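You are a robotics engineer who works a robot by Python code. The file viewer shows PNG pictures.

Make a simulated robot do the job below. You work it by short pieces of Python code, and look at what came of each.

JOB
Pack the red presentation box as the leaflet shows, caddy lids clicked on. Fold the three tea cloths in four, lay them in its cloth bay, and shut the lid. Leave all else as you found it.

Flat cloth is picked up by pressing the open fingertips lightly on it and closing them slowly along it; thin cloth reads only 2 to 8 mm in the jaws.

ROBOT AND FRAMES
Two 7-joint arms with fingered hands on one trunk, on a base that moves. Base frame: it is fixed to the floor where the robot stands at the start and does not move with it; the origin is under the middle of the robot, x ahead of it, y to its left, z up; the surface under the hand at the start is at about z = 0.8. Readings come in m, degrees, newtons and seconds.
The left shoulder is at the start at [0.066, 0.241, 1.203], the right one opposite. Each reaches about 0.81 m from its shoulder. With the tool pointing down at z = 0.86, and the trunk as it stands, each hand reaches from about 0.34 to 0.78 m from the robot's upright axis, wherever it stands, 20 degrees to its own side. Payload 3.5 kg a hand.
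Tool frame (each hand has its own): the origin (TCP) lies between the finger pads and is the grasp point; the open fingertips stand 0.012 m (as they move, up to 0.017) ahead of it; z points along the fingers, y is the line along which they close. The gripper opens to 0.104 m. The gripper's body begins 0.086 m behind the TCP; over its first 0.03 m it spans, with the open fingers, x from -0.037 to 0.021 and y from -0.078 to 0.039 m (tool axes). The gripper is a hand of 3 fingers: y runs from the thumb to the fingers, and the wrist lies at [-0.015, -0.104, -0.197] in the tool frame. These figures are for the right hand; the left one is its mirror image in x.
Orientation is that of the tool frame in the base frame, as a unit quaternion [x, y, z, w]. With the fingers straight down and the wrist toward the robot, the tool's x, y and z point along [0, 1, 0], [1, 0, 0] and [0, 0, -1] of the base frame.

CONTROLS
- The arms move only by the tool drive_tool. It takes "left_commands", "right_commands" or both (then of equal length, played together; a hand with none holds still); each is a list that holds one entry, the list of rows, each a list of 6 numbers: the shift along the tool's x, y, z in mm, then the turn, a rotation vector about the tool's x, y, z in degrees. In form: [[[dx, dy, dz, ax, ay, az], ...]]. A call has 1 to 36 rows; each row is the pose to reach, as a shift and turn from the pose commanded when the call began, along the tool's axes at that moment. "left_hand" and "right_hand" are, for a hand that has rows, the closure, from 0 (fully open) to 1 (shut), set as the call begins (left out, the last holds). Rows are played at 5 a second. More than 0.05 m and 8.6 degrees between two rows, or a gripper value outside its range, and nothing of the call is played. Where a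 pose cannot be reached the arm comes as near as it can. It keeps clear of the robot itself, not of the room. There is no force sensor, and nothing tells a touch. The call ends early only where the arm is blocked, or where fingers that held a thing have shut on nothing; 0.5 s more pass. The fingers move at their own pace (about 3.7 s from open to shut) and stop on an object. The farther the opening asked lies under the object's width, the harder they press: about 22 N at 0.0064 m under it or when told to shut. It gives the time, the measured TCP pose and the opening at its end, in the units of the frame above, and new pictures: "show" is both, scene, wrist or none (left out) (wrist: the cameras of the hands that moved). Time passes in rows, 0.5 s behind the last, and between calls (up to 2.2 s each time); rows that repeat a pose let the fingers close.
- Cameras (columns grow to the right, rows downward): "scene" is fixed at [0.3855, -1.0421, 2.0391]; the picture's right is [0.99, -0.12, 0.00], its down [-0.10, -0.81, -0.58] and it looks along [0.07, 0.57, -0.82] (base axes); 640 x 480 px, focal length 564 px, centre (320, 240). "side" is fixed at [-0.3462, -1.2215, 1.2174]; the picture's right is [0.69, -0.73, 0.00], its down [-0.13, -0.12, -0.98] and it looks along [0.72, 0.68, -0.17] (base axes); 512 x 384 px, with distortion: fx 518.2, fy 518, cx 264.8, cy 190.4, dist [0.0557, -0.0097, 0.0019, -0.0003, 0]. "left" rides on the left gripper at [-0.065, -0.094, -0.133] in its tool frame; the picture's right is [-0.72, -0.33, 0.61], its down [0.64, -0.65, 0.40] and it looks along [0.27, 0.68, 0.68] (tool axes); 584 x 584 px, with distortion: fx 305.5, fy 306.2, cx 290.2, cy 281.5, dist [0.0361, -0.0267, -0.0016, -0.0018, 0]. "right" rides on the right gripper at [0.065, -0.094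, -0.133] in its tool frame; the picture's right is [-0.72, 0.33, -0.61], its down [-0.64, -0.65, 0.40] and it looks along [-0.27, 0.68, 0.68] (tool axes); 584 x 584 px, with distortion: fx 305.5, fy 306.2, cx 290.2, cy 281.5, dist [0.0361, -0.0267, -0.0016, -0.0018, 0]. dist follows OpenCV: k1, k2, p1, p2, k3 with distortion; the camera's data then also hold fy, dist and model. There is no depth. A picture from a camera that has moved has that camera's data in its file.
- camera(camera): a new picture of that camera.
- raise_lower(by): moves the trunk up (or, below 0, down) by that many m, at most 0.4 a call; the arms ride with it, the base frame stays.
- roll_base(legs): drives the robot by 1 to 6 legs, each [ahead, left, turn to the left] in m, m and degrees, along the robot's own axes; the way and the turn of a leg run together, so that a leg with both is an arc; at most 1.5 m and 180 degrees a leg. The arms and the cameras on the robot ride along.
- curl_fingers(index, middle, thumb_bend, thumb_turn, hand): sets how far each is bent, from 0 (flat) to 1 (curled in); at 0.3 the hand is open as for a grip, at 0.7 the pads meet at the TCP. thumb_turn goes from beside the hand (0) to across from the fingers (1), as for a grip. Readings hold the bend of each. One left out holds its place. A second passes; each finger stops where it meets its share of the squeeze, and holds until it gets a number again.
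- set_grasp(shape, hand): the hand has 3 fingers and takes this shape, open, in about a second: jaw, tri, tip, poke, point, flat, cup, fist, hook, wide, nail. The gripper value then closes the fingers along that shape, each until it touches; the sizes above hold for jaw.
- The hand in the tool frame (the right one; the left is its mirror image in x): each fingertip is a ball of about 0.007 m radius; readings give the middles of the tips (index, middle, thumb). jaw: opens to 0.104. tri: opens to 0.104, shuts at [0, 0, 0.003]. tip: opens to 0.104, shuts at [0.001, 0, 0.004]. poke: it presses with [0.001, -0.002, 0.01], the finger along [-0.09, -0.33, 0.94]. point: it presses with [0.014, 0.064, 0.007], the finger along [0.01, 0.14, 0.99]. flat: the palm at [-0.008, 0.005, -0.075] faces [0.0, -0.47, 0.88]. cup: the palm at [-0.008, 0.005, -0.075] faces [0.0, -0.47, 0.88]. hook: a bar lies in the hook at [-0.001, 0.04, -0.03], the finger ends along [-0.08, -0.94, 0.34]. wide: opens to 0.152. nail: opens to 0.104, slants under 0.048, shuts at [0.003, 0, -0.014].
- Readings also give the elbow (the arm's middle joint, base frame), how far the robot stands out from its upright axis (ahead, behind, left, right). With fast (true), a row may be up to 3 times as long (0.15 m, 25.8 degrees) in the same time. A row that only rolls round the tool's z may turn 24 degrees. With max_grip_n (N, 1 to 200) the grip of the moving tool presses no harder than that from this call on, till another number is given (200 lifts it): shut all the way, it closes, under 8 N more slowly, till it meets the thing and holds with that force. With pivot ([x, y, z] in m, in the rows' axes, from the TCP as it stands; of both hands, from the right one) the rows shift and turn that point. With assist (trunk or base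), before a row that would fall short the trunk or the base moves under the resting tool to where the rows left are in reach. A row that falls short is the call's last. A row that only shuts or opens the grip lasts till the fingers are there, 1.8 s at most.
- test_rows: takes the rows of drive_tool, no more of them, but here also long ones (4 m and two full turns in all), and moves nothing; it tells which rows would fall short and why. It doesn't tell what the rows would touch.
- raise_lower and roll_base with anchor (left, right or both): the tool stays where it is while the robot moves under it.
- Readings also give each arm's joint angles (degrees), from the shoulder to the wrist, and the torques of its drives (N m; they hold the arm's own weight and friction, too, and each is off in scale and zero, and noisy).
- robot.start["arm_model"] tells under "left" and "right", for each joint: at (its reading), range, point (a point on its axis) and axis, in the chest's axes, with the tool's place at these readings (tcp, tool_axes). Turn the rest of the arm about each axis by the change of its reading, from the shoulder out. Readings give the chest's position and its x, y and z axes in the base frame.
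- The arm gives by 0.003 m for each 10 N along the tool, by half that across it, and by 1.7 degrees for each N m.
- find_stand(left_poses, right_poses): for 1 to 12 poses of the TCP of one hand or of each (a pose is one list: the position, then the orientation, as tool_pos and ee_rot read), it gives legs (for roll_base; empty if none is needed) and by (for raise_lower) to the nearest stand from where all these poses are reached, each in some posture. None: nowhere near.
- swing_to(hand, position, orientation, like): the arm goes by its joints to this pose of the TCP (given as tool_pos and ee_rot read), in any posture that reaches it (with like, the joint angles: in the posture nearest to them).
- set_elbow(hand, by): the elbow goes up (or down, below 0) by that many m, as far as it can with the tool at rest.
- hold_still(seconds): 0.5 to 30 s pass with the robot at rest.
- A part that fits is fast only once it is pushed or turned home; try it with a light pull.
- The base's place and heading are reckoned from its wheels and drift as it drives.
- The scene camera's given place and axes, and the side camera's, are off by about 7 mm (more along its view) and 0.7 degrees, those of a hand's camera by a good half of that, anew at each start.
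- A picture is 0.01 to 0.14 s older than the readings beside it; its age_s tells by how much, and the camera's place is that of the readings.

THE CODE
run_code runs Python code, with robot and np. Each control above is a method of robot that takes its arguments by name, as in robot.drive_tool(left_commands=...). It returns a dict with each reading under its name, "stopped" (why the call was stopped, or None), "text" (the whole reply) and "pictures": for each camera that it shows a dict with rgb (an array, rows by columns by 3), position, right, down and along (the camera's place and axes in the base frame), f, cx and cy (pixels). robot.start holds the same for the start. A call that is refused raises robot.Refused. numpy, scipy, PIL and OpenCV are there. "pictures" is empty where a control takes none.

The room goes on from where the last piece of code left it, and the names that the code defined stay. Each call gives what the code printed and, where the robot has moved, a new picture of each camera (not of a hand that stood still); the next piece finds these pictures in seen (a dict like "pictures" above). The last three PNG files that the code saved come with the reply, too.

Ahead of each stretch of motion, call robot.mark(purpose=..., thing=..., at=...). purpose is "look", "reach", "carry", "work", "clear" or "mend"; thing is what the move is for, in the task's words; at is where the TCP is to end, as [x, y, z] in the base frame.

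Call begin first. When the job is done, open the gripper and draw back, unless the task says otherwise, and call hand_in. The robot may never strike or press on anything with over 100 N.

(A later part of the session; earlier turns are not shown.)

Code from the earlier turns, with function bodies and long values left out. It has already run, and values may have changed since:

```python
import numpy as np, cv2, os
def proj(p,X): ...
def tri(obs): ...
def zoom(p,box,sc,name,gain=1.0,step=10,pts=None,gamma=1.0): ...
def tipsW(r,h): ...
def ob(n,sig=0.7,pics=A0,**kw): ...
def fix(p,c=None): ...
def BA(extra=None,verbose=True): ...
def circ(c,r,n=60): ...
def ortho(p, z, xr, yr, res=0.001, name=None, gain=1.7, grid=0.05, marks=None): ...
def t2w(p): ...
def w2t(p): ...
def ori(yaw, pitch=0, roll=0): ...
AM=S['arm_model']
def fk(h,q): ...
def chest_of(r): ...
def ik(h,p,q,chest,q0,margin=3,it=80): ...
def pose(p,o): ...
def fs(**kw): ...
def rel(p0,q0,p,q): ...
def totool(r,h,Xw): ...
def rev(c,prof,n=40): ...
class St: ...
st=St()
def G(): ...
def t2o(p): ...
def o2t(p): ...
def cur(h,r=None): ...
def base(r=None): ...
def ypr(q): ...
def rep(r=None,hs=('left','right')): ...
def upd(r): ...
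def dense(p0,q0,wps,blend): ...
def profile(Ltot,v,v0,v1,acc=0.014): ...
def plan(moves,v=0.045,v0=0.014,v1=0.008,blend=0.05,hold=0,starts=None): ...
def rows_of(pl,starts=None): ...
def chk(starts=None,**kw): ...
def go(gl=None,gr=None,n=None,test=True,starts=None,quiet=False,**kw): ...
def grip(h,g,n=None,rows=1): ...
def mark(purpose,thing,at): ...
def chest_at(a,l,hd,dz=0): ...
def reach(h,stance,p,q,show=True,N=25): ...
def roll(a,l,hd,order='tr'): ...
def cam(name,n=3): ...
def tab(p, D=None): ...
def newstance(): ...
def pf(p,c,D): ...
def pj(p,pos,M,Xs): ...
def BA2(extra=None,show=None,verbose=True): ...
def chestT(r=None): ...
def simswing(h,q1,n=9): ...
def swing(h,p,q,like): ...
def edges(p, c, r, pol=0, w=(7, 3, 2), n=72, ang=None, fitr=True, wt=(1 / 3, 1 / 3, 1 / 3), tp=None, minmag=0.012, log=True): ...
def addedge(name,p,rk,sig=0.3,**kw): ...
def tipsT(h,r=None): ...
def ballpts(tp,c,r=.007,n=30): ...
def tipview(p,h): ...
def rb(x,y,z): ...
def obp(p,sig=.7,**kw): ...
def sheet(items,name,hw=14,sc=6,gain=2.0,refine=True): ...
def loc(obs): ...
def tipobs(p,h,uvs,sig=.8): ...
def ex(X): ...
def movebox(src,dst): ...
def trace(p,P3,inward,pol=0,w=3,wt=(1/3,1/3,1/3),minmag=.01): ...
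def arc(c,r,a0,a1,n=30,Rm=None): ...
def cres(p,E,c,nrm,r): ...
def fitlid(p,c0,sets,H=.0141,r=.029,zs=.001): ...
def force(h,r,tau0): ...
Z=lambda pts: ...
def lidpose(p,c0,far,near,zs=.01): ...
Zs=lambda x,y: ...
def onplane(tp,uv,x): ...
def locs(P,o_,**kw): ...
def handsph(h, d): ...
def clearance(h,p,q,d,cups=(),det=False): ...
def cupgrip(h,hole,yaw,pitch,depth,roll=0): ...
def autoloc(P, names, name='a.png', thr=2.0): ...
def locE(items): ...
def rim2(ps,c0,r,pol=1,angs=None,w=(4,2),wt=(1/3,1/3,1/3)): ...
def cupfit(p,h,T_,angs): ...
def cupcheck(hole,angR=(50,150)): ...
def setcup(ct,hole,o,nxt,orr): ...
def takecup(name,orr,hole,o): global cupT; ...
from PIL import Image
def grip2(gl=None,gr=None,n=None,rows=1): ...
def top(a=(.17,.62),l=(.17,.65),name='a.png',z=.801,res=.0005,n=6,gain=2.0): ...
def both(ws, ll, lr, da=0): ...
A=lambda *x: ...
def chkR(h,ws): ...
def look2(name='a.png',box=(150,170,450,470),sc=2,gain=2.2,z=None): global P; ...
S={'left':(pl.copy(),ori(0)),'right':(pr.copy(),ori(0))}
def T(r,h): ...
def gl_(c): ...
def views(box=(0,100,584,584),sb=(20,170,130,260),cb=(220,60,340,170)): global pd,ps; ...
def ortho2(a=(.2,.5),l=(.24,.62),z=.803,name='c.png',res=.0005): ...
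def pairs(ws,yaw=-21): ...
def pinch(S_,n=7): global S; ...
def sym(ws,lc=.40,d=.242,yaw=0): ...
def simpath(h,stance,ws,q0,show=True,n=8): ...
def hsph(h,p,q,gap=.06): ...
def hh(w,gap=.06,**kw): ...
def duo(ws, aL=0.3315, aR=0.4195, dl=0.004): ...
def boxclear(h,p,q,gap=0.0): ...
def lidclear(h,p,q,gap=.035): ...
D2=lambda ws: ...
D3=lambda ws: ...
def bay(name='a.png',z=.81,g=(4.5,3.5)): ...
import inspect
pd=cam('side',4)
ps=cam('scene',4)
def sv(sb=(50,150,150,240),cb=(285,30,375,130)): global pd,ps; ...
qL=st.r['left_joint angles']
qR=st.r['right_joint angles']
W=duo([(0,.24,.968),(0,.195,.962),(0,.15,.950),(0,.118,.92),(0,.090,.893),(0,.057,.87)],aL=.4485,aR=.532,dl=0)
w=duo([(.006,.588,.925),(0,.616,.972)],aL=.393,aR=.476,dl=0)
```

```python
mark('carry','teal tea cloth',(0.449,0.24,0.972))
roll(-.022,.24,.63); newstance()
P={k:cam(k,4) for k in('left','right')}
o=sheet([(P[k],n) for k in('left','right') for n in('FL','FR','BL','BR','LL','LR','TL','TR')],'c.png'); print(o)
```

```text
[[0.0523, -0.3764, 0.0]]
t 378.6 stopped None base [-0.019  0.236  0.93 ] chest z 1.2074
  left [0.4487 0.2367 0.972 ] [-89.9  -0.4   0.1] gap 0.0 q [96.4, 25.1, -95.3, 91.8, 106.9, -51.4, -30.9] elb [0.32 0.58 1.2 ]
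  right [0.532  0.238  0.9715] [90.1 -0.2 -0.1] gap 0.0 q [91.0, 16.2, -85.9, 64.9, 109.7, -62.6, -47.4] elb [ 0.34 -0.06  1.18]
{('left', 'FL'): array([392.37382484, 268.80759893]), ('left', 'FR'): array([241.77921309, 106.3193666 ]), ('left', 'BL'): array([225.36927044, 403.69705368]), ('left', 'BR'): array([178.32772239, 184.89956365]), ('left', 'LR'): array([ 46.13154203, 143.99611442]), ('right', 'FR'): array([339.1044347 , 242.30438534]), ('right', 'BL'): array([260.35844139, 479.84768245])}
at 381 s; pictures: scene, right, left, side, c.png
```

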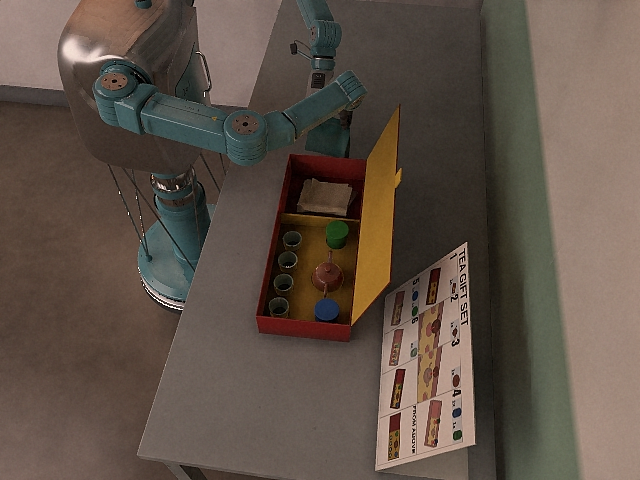

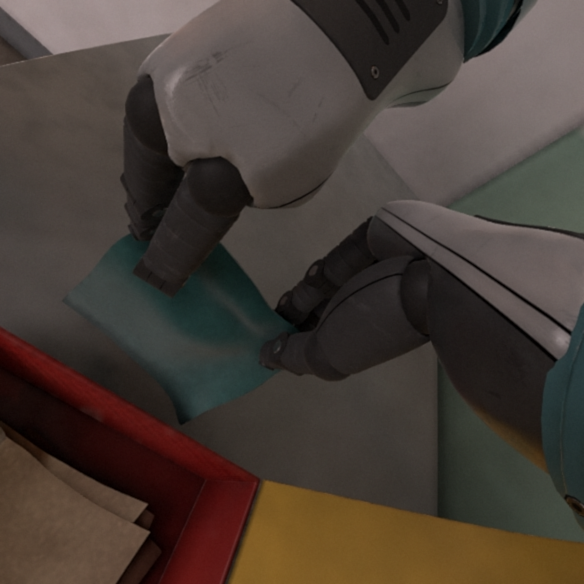

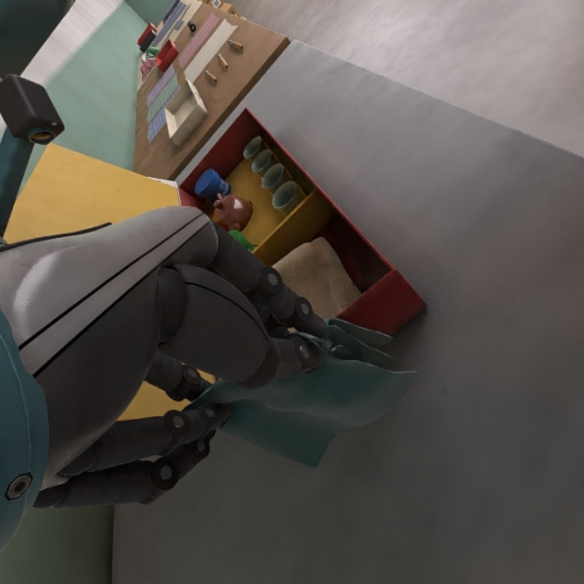

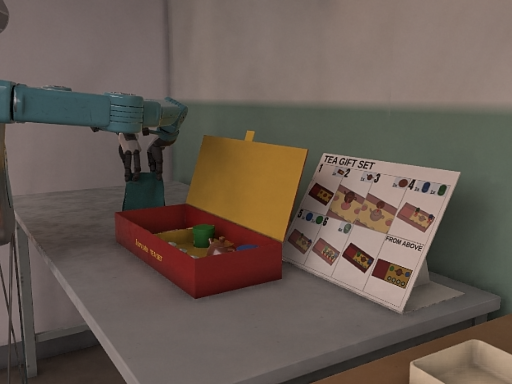

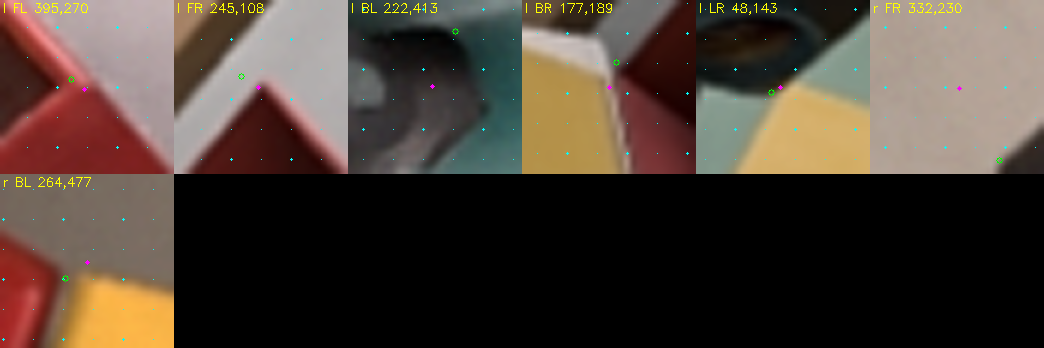

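```python
loc([(P['left'],'FL',A(395.3,268.8,0)[:2]),(P['left'],'FR',A(245.7,106.8,0)[:2]),(P['left'],'LR',A(49.5,141.5,0)[:2]),(P['right'],'BL',A(261,479,0)[:2])])
rep(st.r) if 'r' in inspect.signature(rep).parameters else rep()
bay('a.png',z=.83,g=(3.5,3.0))
# hanging length
pd=cam('side',4)
tp=tab(pd)
for z in (.972,.886,.86,.85):
    print(z,proj(tp,A(.43,.237,z)).round(1),proj(tp,A(.555,.237,z)).round(1))
zoom(pd,(100,150,200,250),8,'b.png',gain=1.8);
```

```text
D [-4.2  7.4] 1.08 res [ 0.2 -0.3 -0.1 -0.3 -0.6 -0.3  0.5  0. ] base [-0.017  0.236  1.144]
t 378.6 stopped None base [-0.017  0.236  1.144] chest z 1.2074
  left [0.4501 0.238  0.972 ] [-89.7  -0.4   0.1] gap 0.0 q [96.4, 25.1, -95.3, 91.8, 106.9, -51.4, -30.9] elb [0.32 0.58 1.2 ]
  right [0.5334 0.2395 0.9715] [90.3 -0.2 -0.1] gap 0.0 q [91.0, 16.2, -85.9, 64.9, 109.7, -62.6, -47.4] elb [ 0.35 -0.06  1.18]
0.972 [123.6 178.4] [164.  175.1]
0.886 [124.9 206.8] [164.9 202.4]
0.86 [125.3 215.3] [165.1 210.6]
0.85 [125.4 218.6] [165.2 213.7]
at 381 s; pictures: a.png, b.png
```

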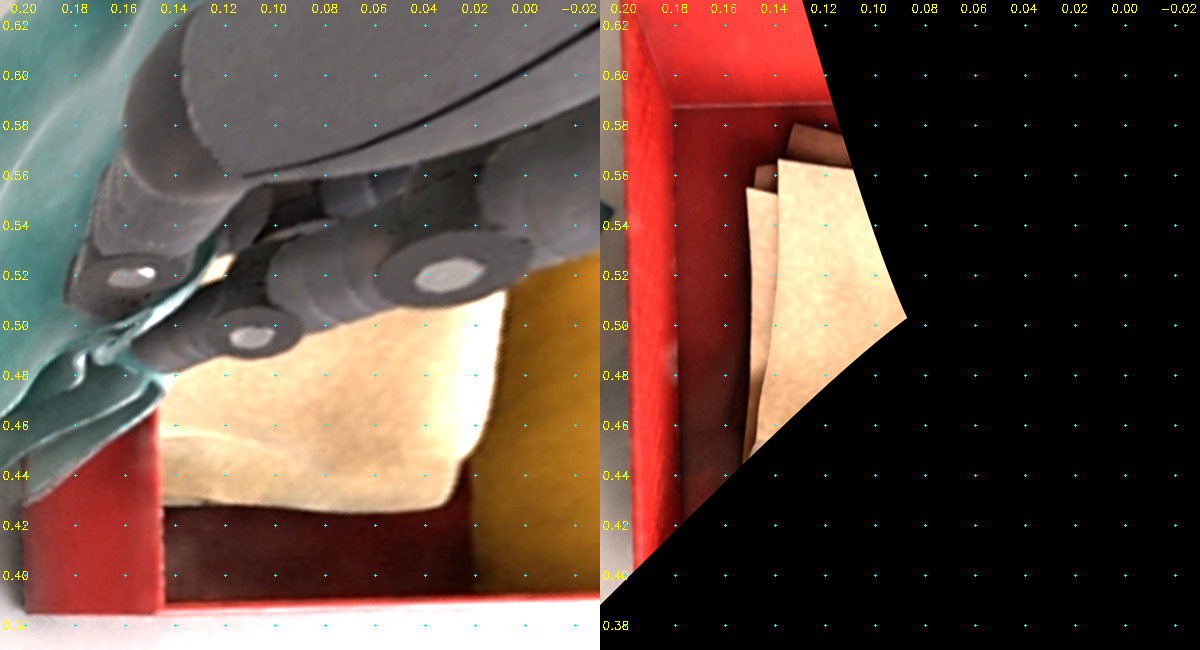

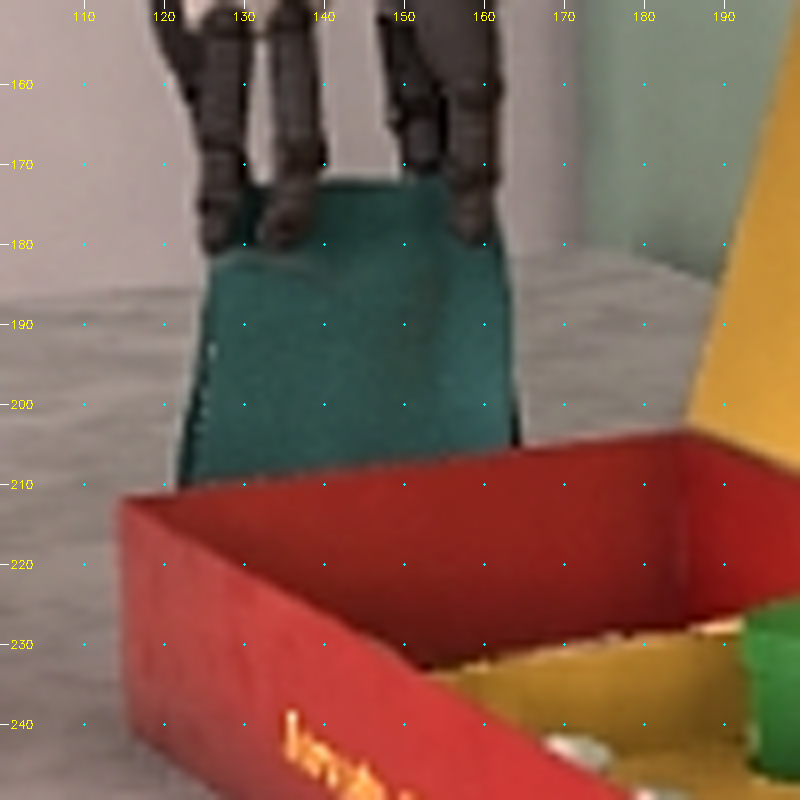

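```python
w=duo([(0,.195,.965),(0,.15,.952),(0,.118,.920),(0,.090,.891),(0,.059,.868)],aL=.4500,aR=.5333,dl=-.001)
chk(**w,v=.022,blend=.03)
pl=plan(w,v=.022,blend=.03)
for h in pl:
    ps_,qs_=pl[h]
    c=[boxclear(h,p,qs_[i],.025) for i,p in enumerate(ps_)]
    print(h,{k:round(min(x[k] for x in c),3) for k in c[0]},round(min(lidclear(h,p,qs_[i]) for i,p in enumerate(ps_)),3))
```

```text
rows 12 every row is in reach
left fingertips at the last pose, as now bent (base frame): [[0.438, -0.04, 0.865], [0.457, -0.048, 0.864], [0.452, -0.032, 0.865]]
right fingertips at the last pose, as now bent (base frame): [[0.522, -0.058, 0.864], [0.539, -0.06, 0.863], [0.524, -0.075, 0.864]]
left {'left': np.float64(0.047), 'div': np.float64(0.034), 'front': np.float64(0.039), 'back': np.float64(0.126), 'lid': np.float64(0.127)} 0.132
right {'left': np.float64(0.046), 'div': np.float64(0.035), 'front': np.float64(0.117), 'back': np.float64(0.044), 'lid': np.float64(0.048)} 0.049
at 381 s; pictures: scene, side
```

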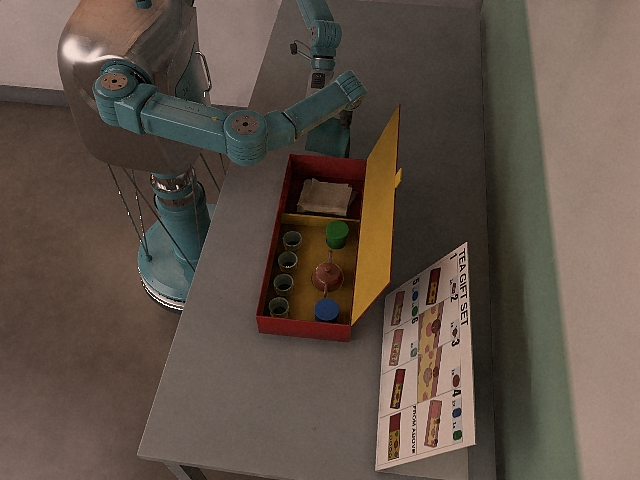

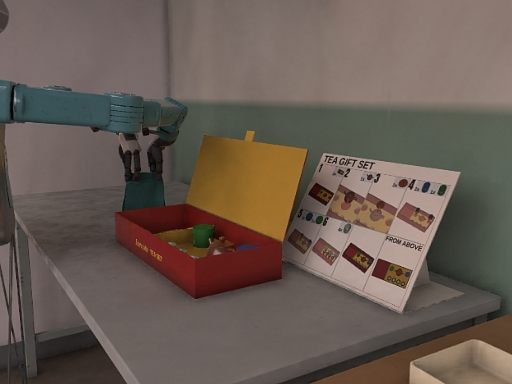

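```python
mark('carry','teal tea cloth',(0.45,0.059,0.868))
go(**w,v=.022,v0=.012,v1=.007,blend=.03)
look2(box=(100,150,584,584),sc=1.5,gain=3.0); sv(sb=(110,170,220,260),cb=(280,140,380,240))
```

```text
t 384.6 stopped None base [-0.017  0.235  1.144] chest z 1.2074
  left [0.4504 0.0586 0.8681] [-89.7   0.1   0.2] gap 0.0 q [80.0, -10.3, -92.3, 53.4, 95.9, -48.1, -34.6] elb [0.32 0.4  1.12]
  right [0.5331 0.0596 0.8679] [89.8 -0.1 -0.1] gap 0.0 q [78.0, 36.4, -83.0, 65.4, 113.0, -63.5, -71.3] elb [ 0.3  -0.16  1.12]
at 385 s; pictures: scene, right, left, side, a.png, b.png
```

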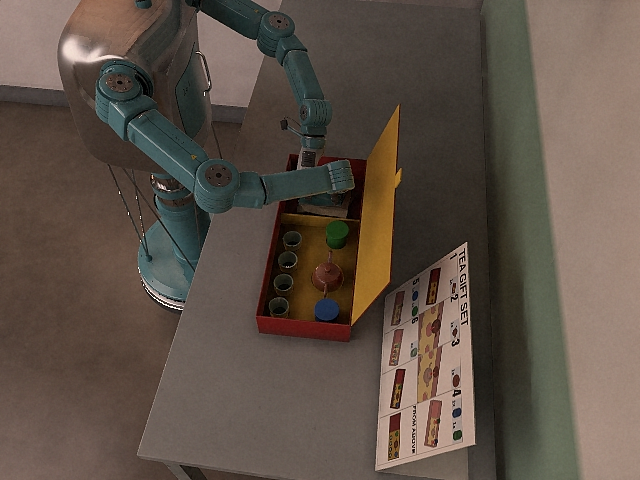

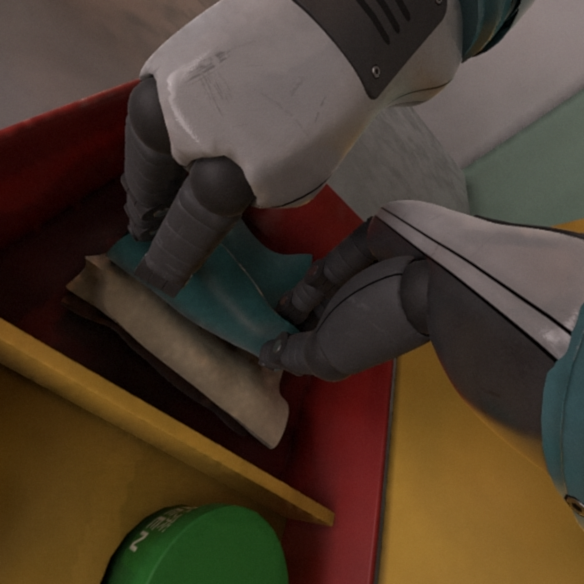

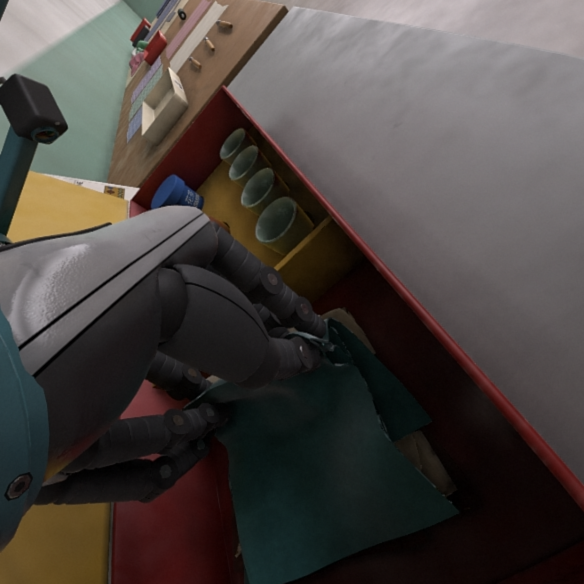

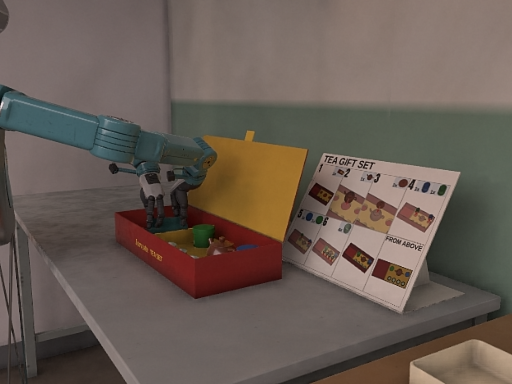

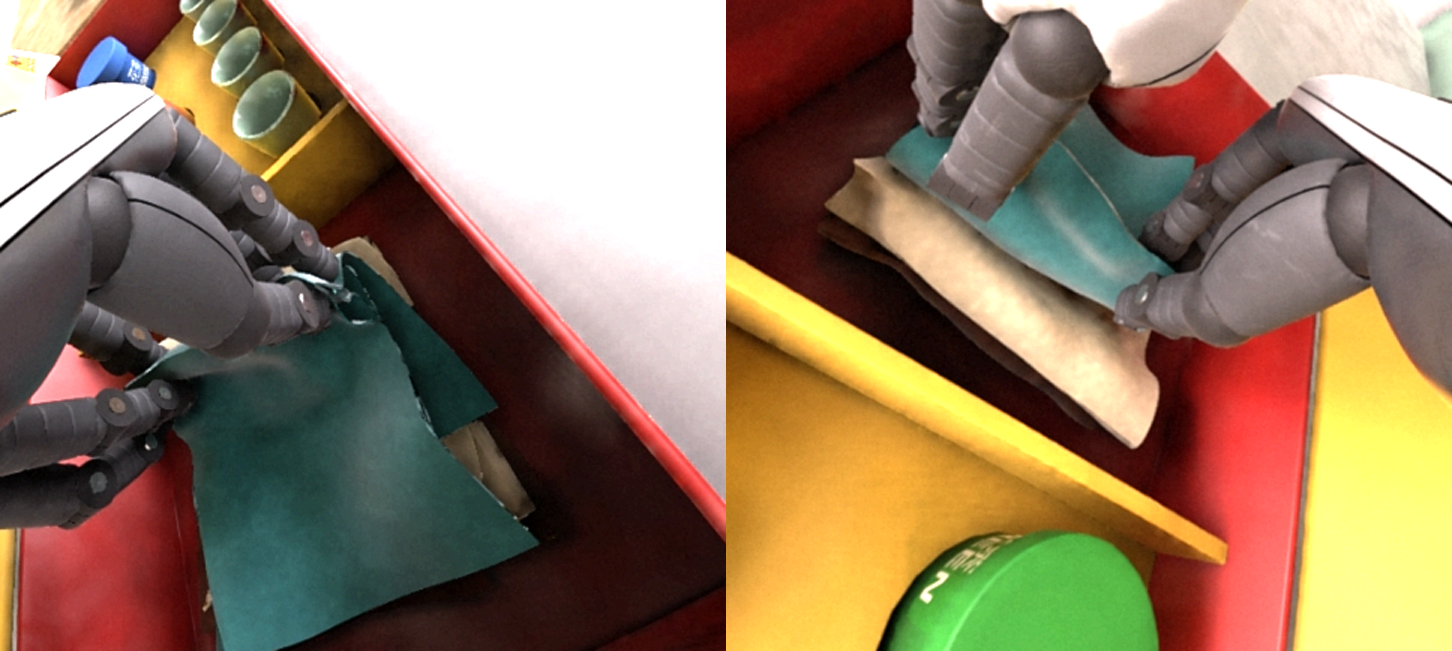

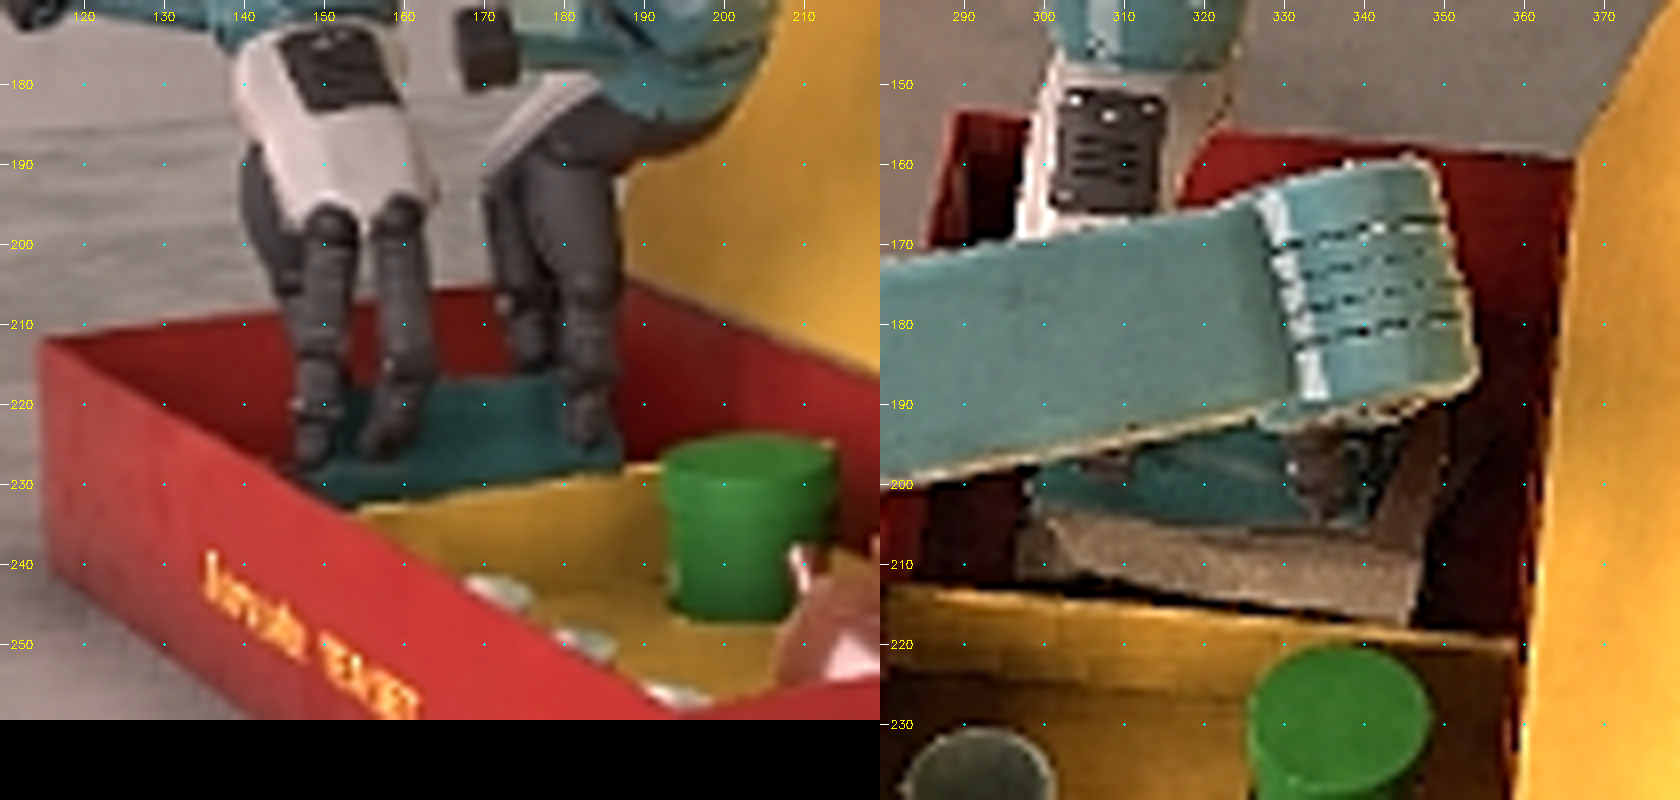

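```python
P={k:cam(k,8) for k in('left','right')}
bay('a.png',z=.835,g=(4.5,3.5))
zoom(P['left'],(200,290,500,584),4,'c.png',gain=5);
```

```text
at 385 s; pictures: a.png, c.png
```

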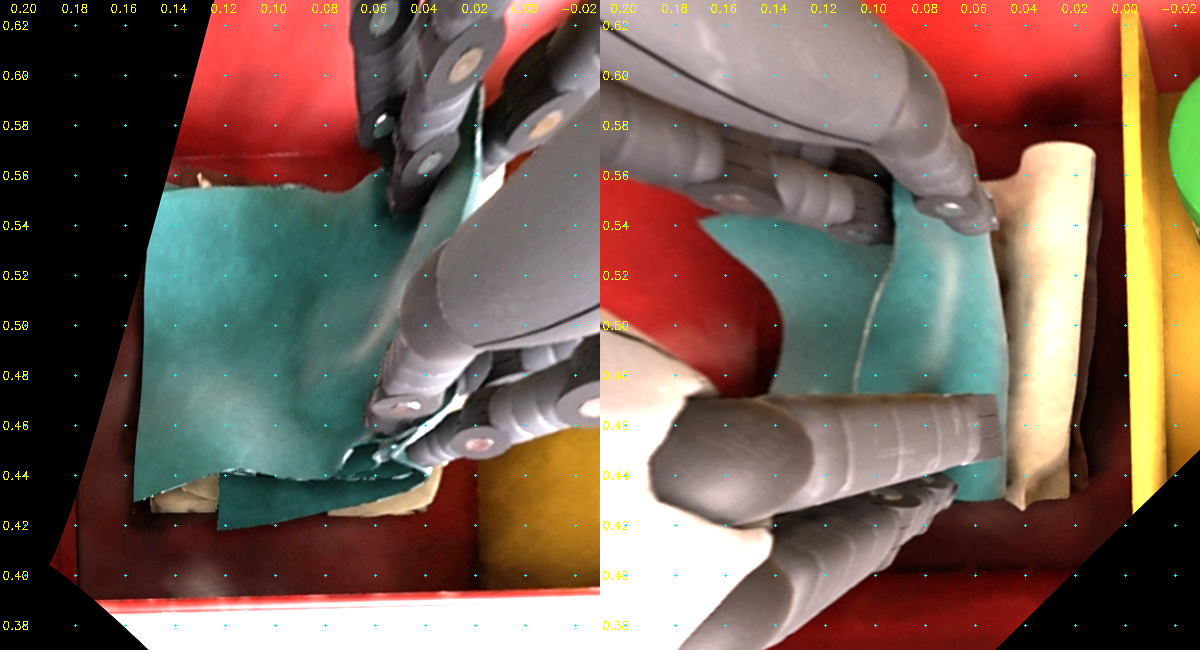

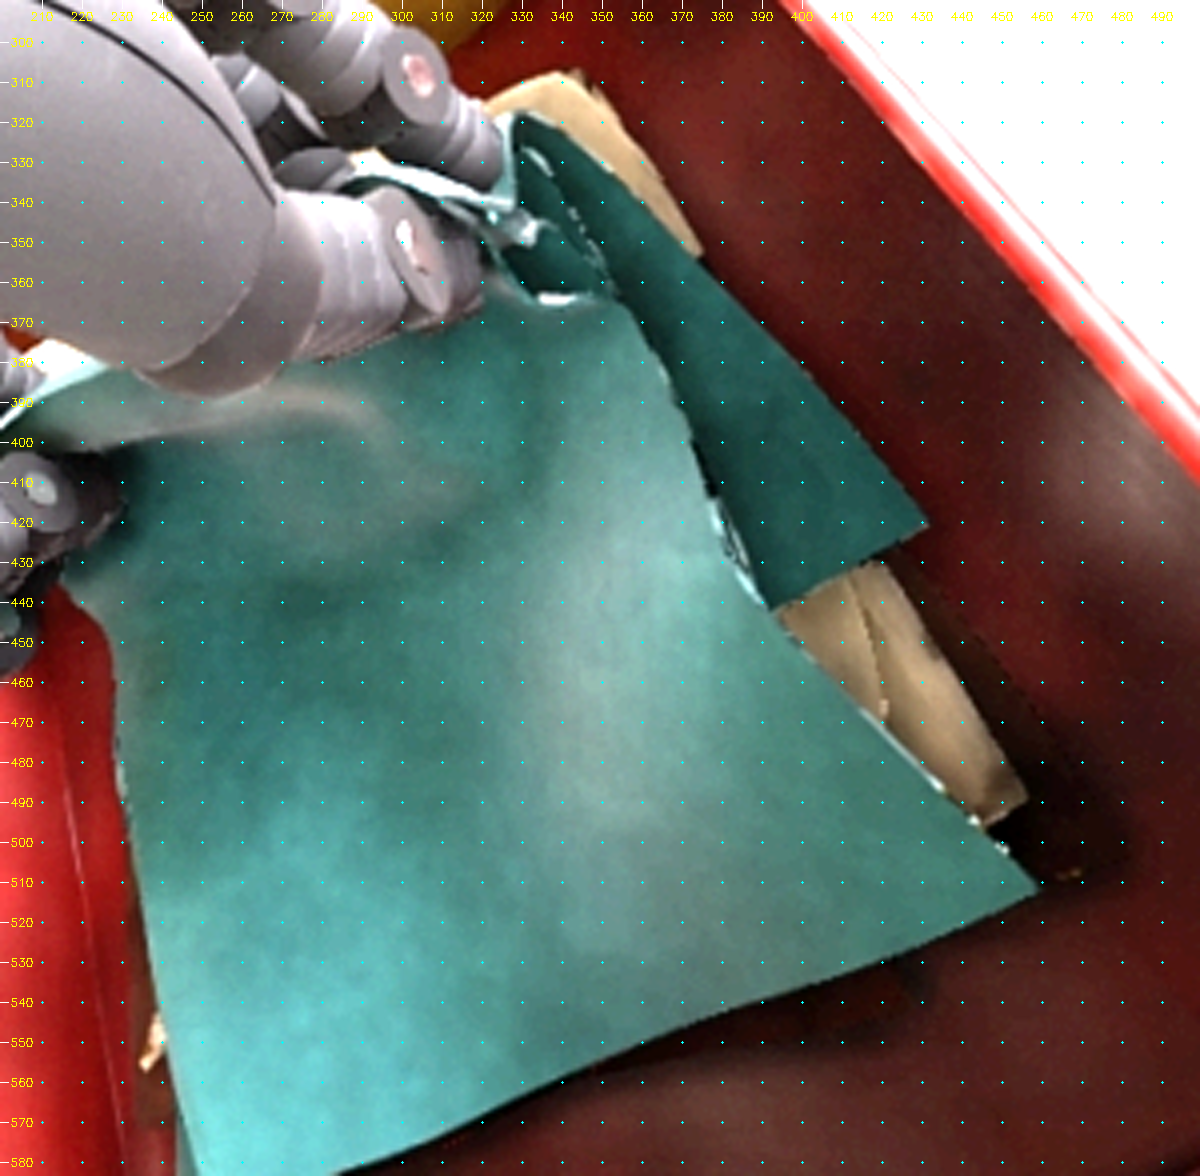

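```python
w=duo([(0,.042,.869)],aL=.4500,aR=.5333,dl=-.001)
go(**w,v=.006,v0=.005,v1=.004)
P={k:cam(k,8) for k in('left','right')}
bay('a.png',z=.835,g=(4.5,3.5))
```

```text
t 385.9 stopped None base [-0.017  0.235  1.144] chest z 1.2074
  left [0.4504 0.0414 0.8692] [-90.2   0.1   0.2] gap 0.0 q [79.5, -14.7, -91.1, 47.1, 96.6, -49.2, -37.5] elb [0.31 0.38 1.12]
  right [0.5335 0.0429 0.8695] [90.3 -0.1 -0.1] gap 0.0 q [77.7, 37.7, -82.0, 64.4, 113.7, -65.4, -73.8] elb [ 0.29 -0.16  1.12]
at 386 s; pictures: scene, right, left, side, a.png
```

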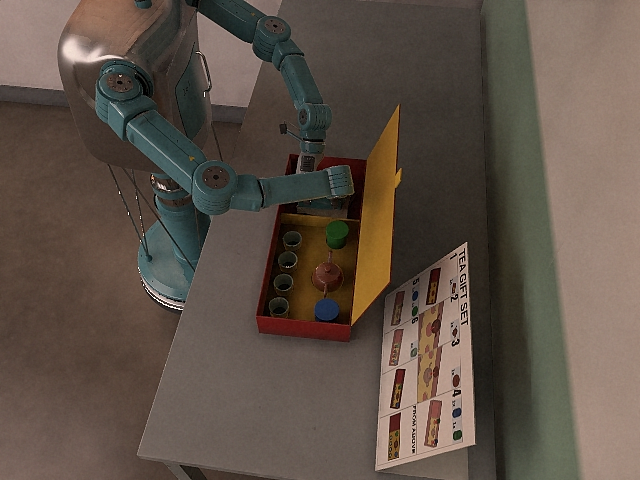

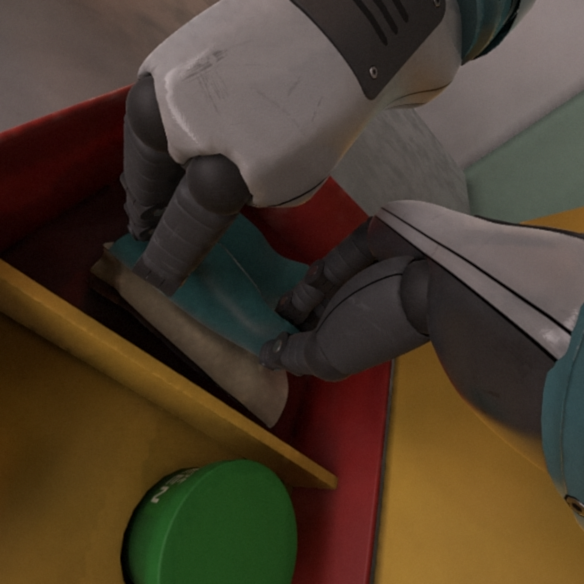

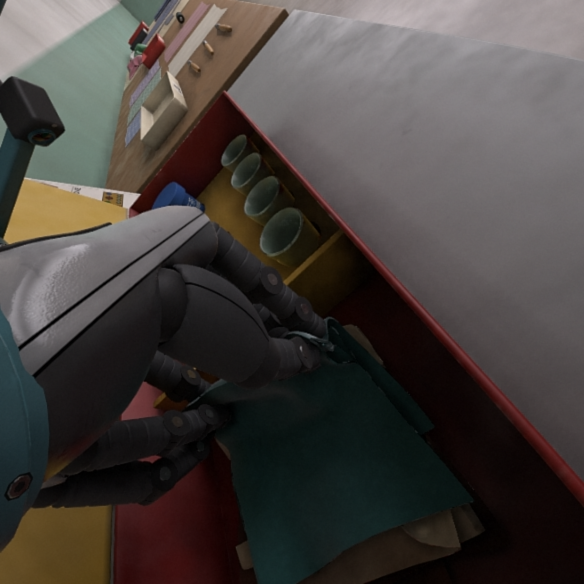

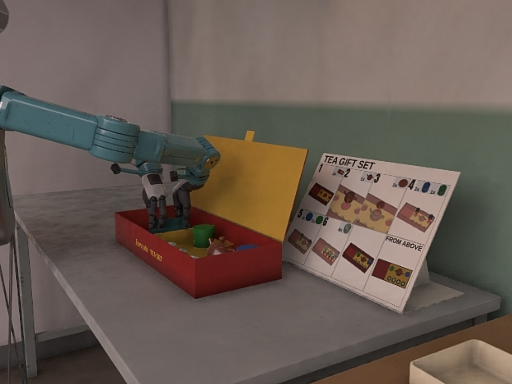

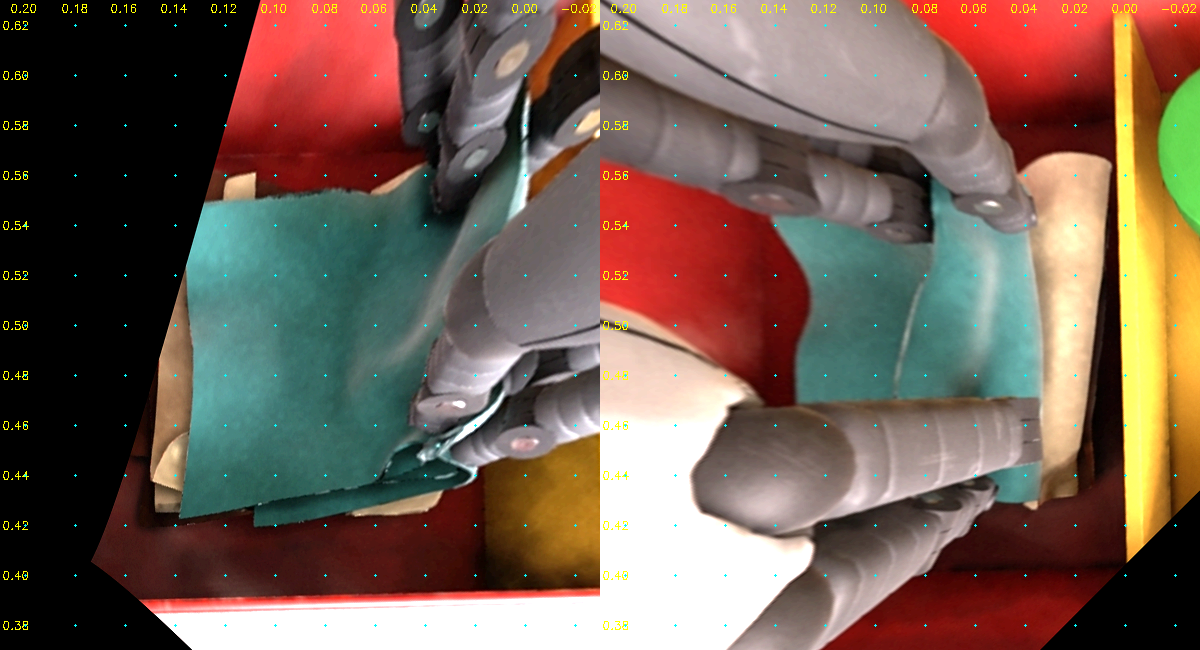

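```python
mark('mend','teal tea cloth',(0.45,0.074,0.885))
w=duo([(0,.050,.882),(0,.074,.886)],aL=.4500,aR=.5333,dl=-.003)
go(**w,v=.009,v0=.006,v1=.005,blend=.01)
P={k:cam(k,8) for k in('left','right')}
bay('a.png',z=.835,g=(4.5,3.5))
zoom(P['left'],(200,290,500,584),4,'c.png',gain=5);
```

```text
t 387.6 stopped None base [-0.017  0.235  1.144] chest z 1.2075
  left [0.4496 0.0728 0.8863] [-90.2  -0.3  -0.3] gap 0.0 q [81.7, -6.8, -90.9, 58.8, 95.2, -50.4, -32.3] elb [0.33 0.42 1.12]
  right [0.5335 0.0754 0.8855] [89.8  0.3  0. ] gap 0.0 q [80.2, 35.7, -84.0, 67.2, 113.6, -63.4, -68.3] elb [ 0.3  -0.15  1.13]
at 388 s; pictures: scene, right, left, side, a.png, c.png
```

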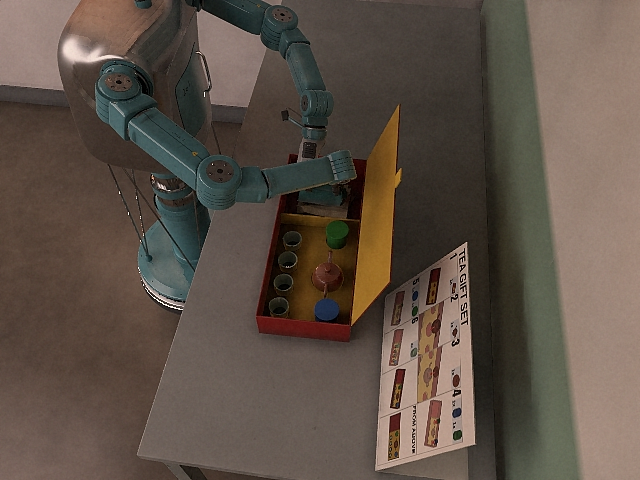

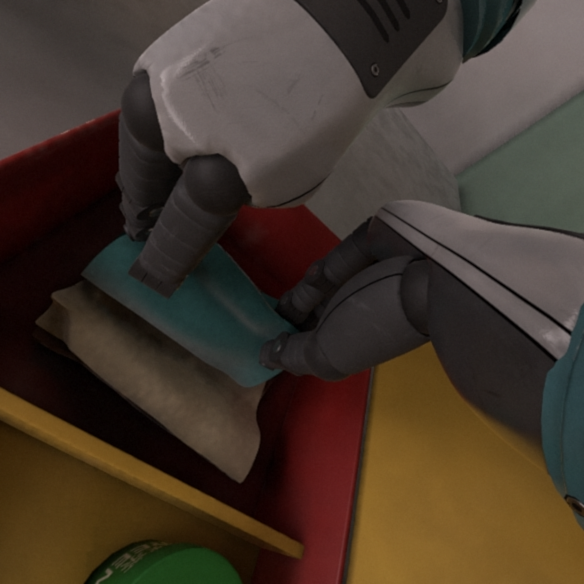

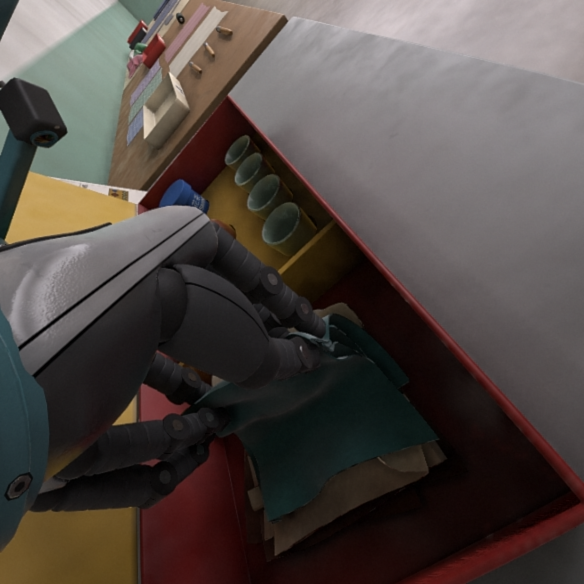

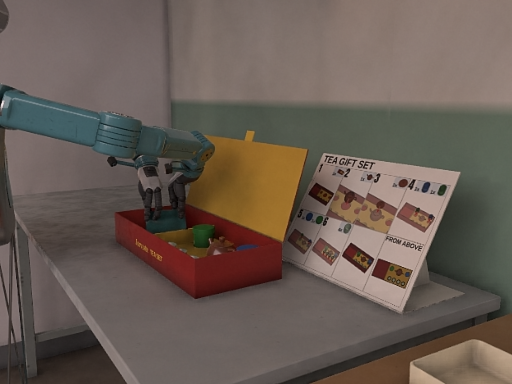

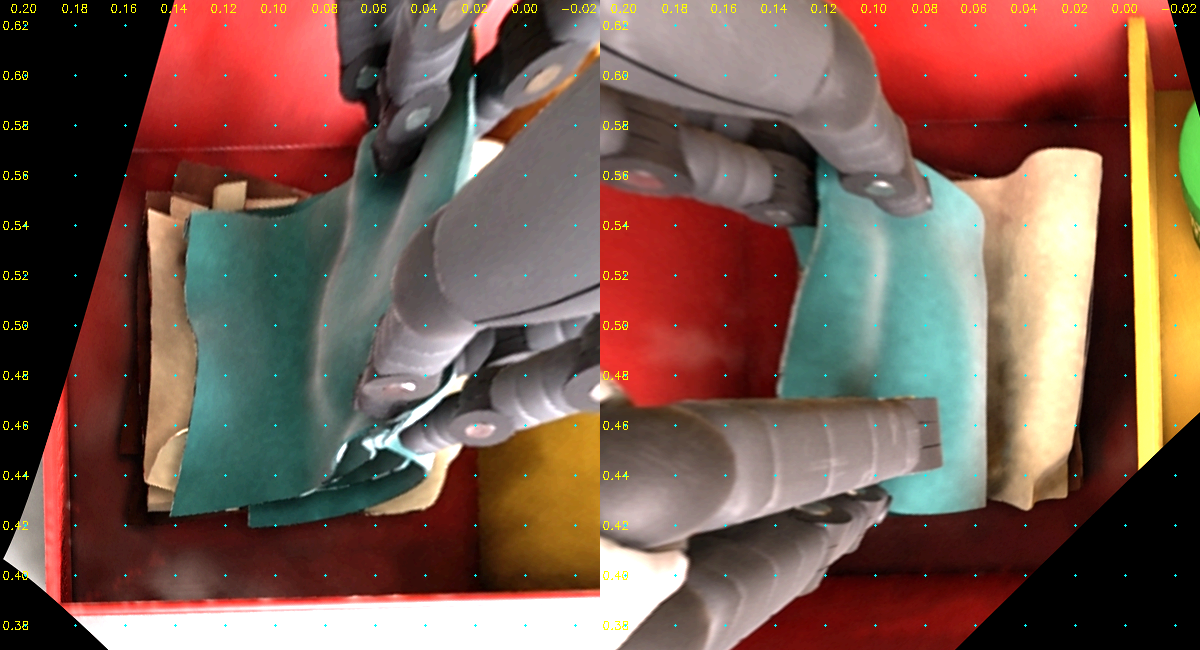

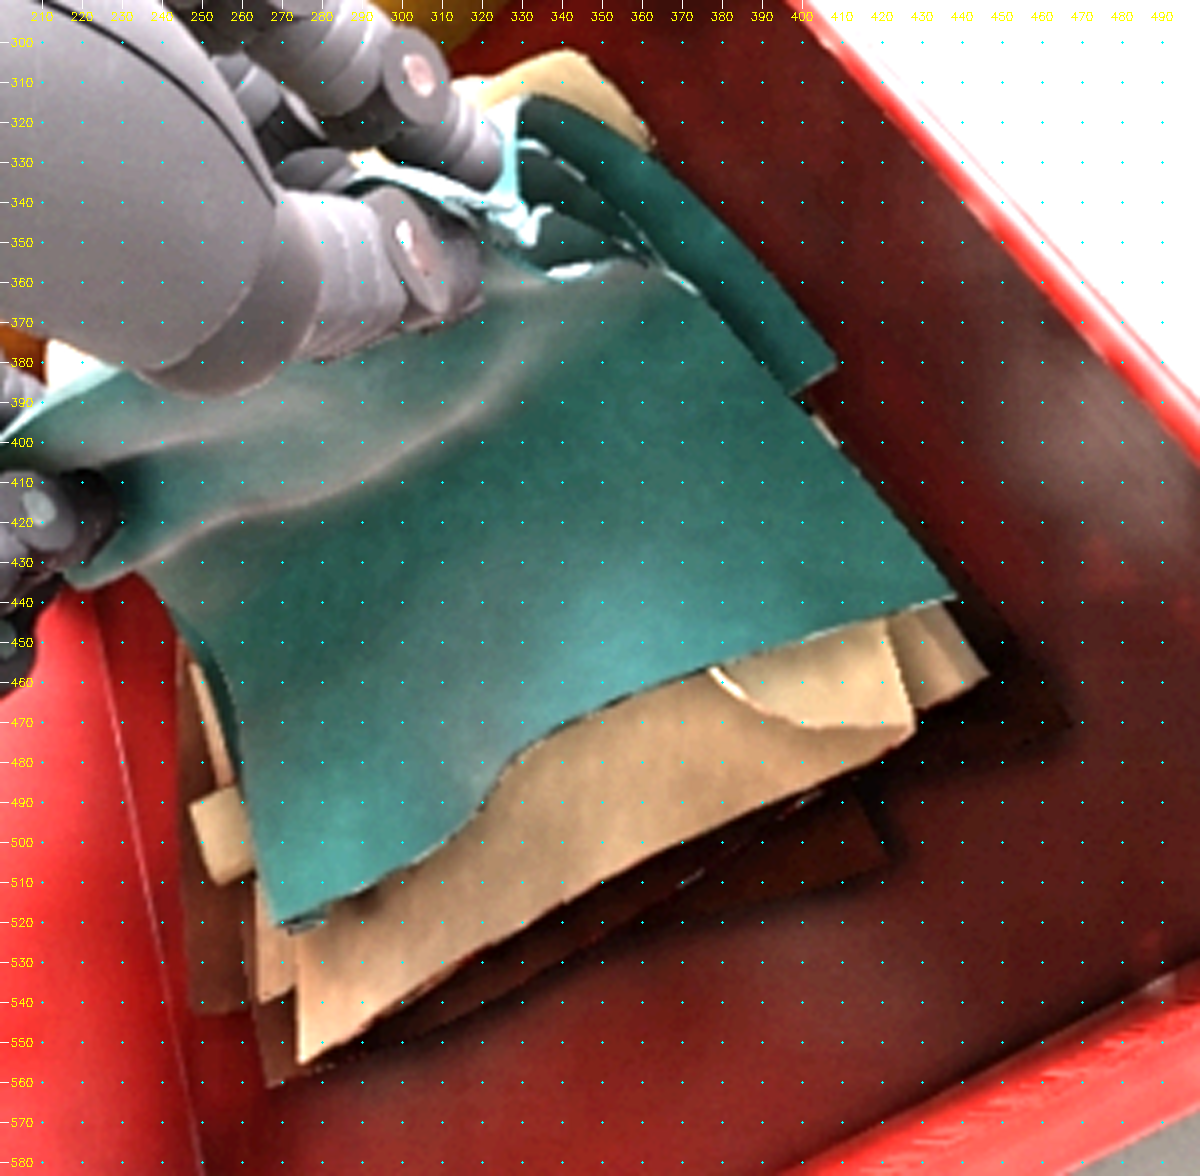

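```python
mark('mend','teal tea cloth',(0.45,0.236,0.972))
w=duo([(0,.112,.925),(0,.135,.985),(0,.19,1.002),(0,.236,.995),(0,.236,.970)],aL=.4500,aR=.5333,dl=-.003)
chk(**w,v=.028,blend=.03)
go(**w,v=.028,v0=.012,v1=.010,blend=.03)
look2(box=(130,180,530,580),sc=1.8,gain=2.8); sv(sb=(100,150,200,250),cb=(280,100,380,200))
```

```text
rows 11 every row is in reach
left fingertips at the last pose, as now bent (base frame): [[0.479, 0.131, 0.966], [0.499, 0.123, 0.965], [0.493, 0.139, 0.966]]
right fingertips at the last pose, as now bent (base frame): [[0.564, 0.114, 0.966], [0.581, 0.112, 0.965], [0.566, 0.097, 0.966]]
t 390.3 stopped None base [-0.017  0.235  1.144] chest z 1.2075
  left [0.4496 0.2347 0.9693] [-90.2   0.2  -0.1] gap 0.0 q [89.1, 24.8, -86.0, 91.2, 100.4, -57.4, -30.1] elb [0.32 0.58 1.17]
  right [0.533  0.238  0.9701] [89.8 -0.1  0.5] gap 0.0 q [90.6, 16.3, -85.5, 64.7, 109.5, -62.8, -47.1] elb [ 0.35 -0.06  1.17]
at 393 s; pictures: scene, right, left, side, a.png, b.png
```

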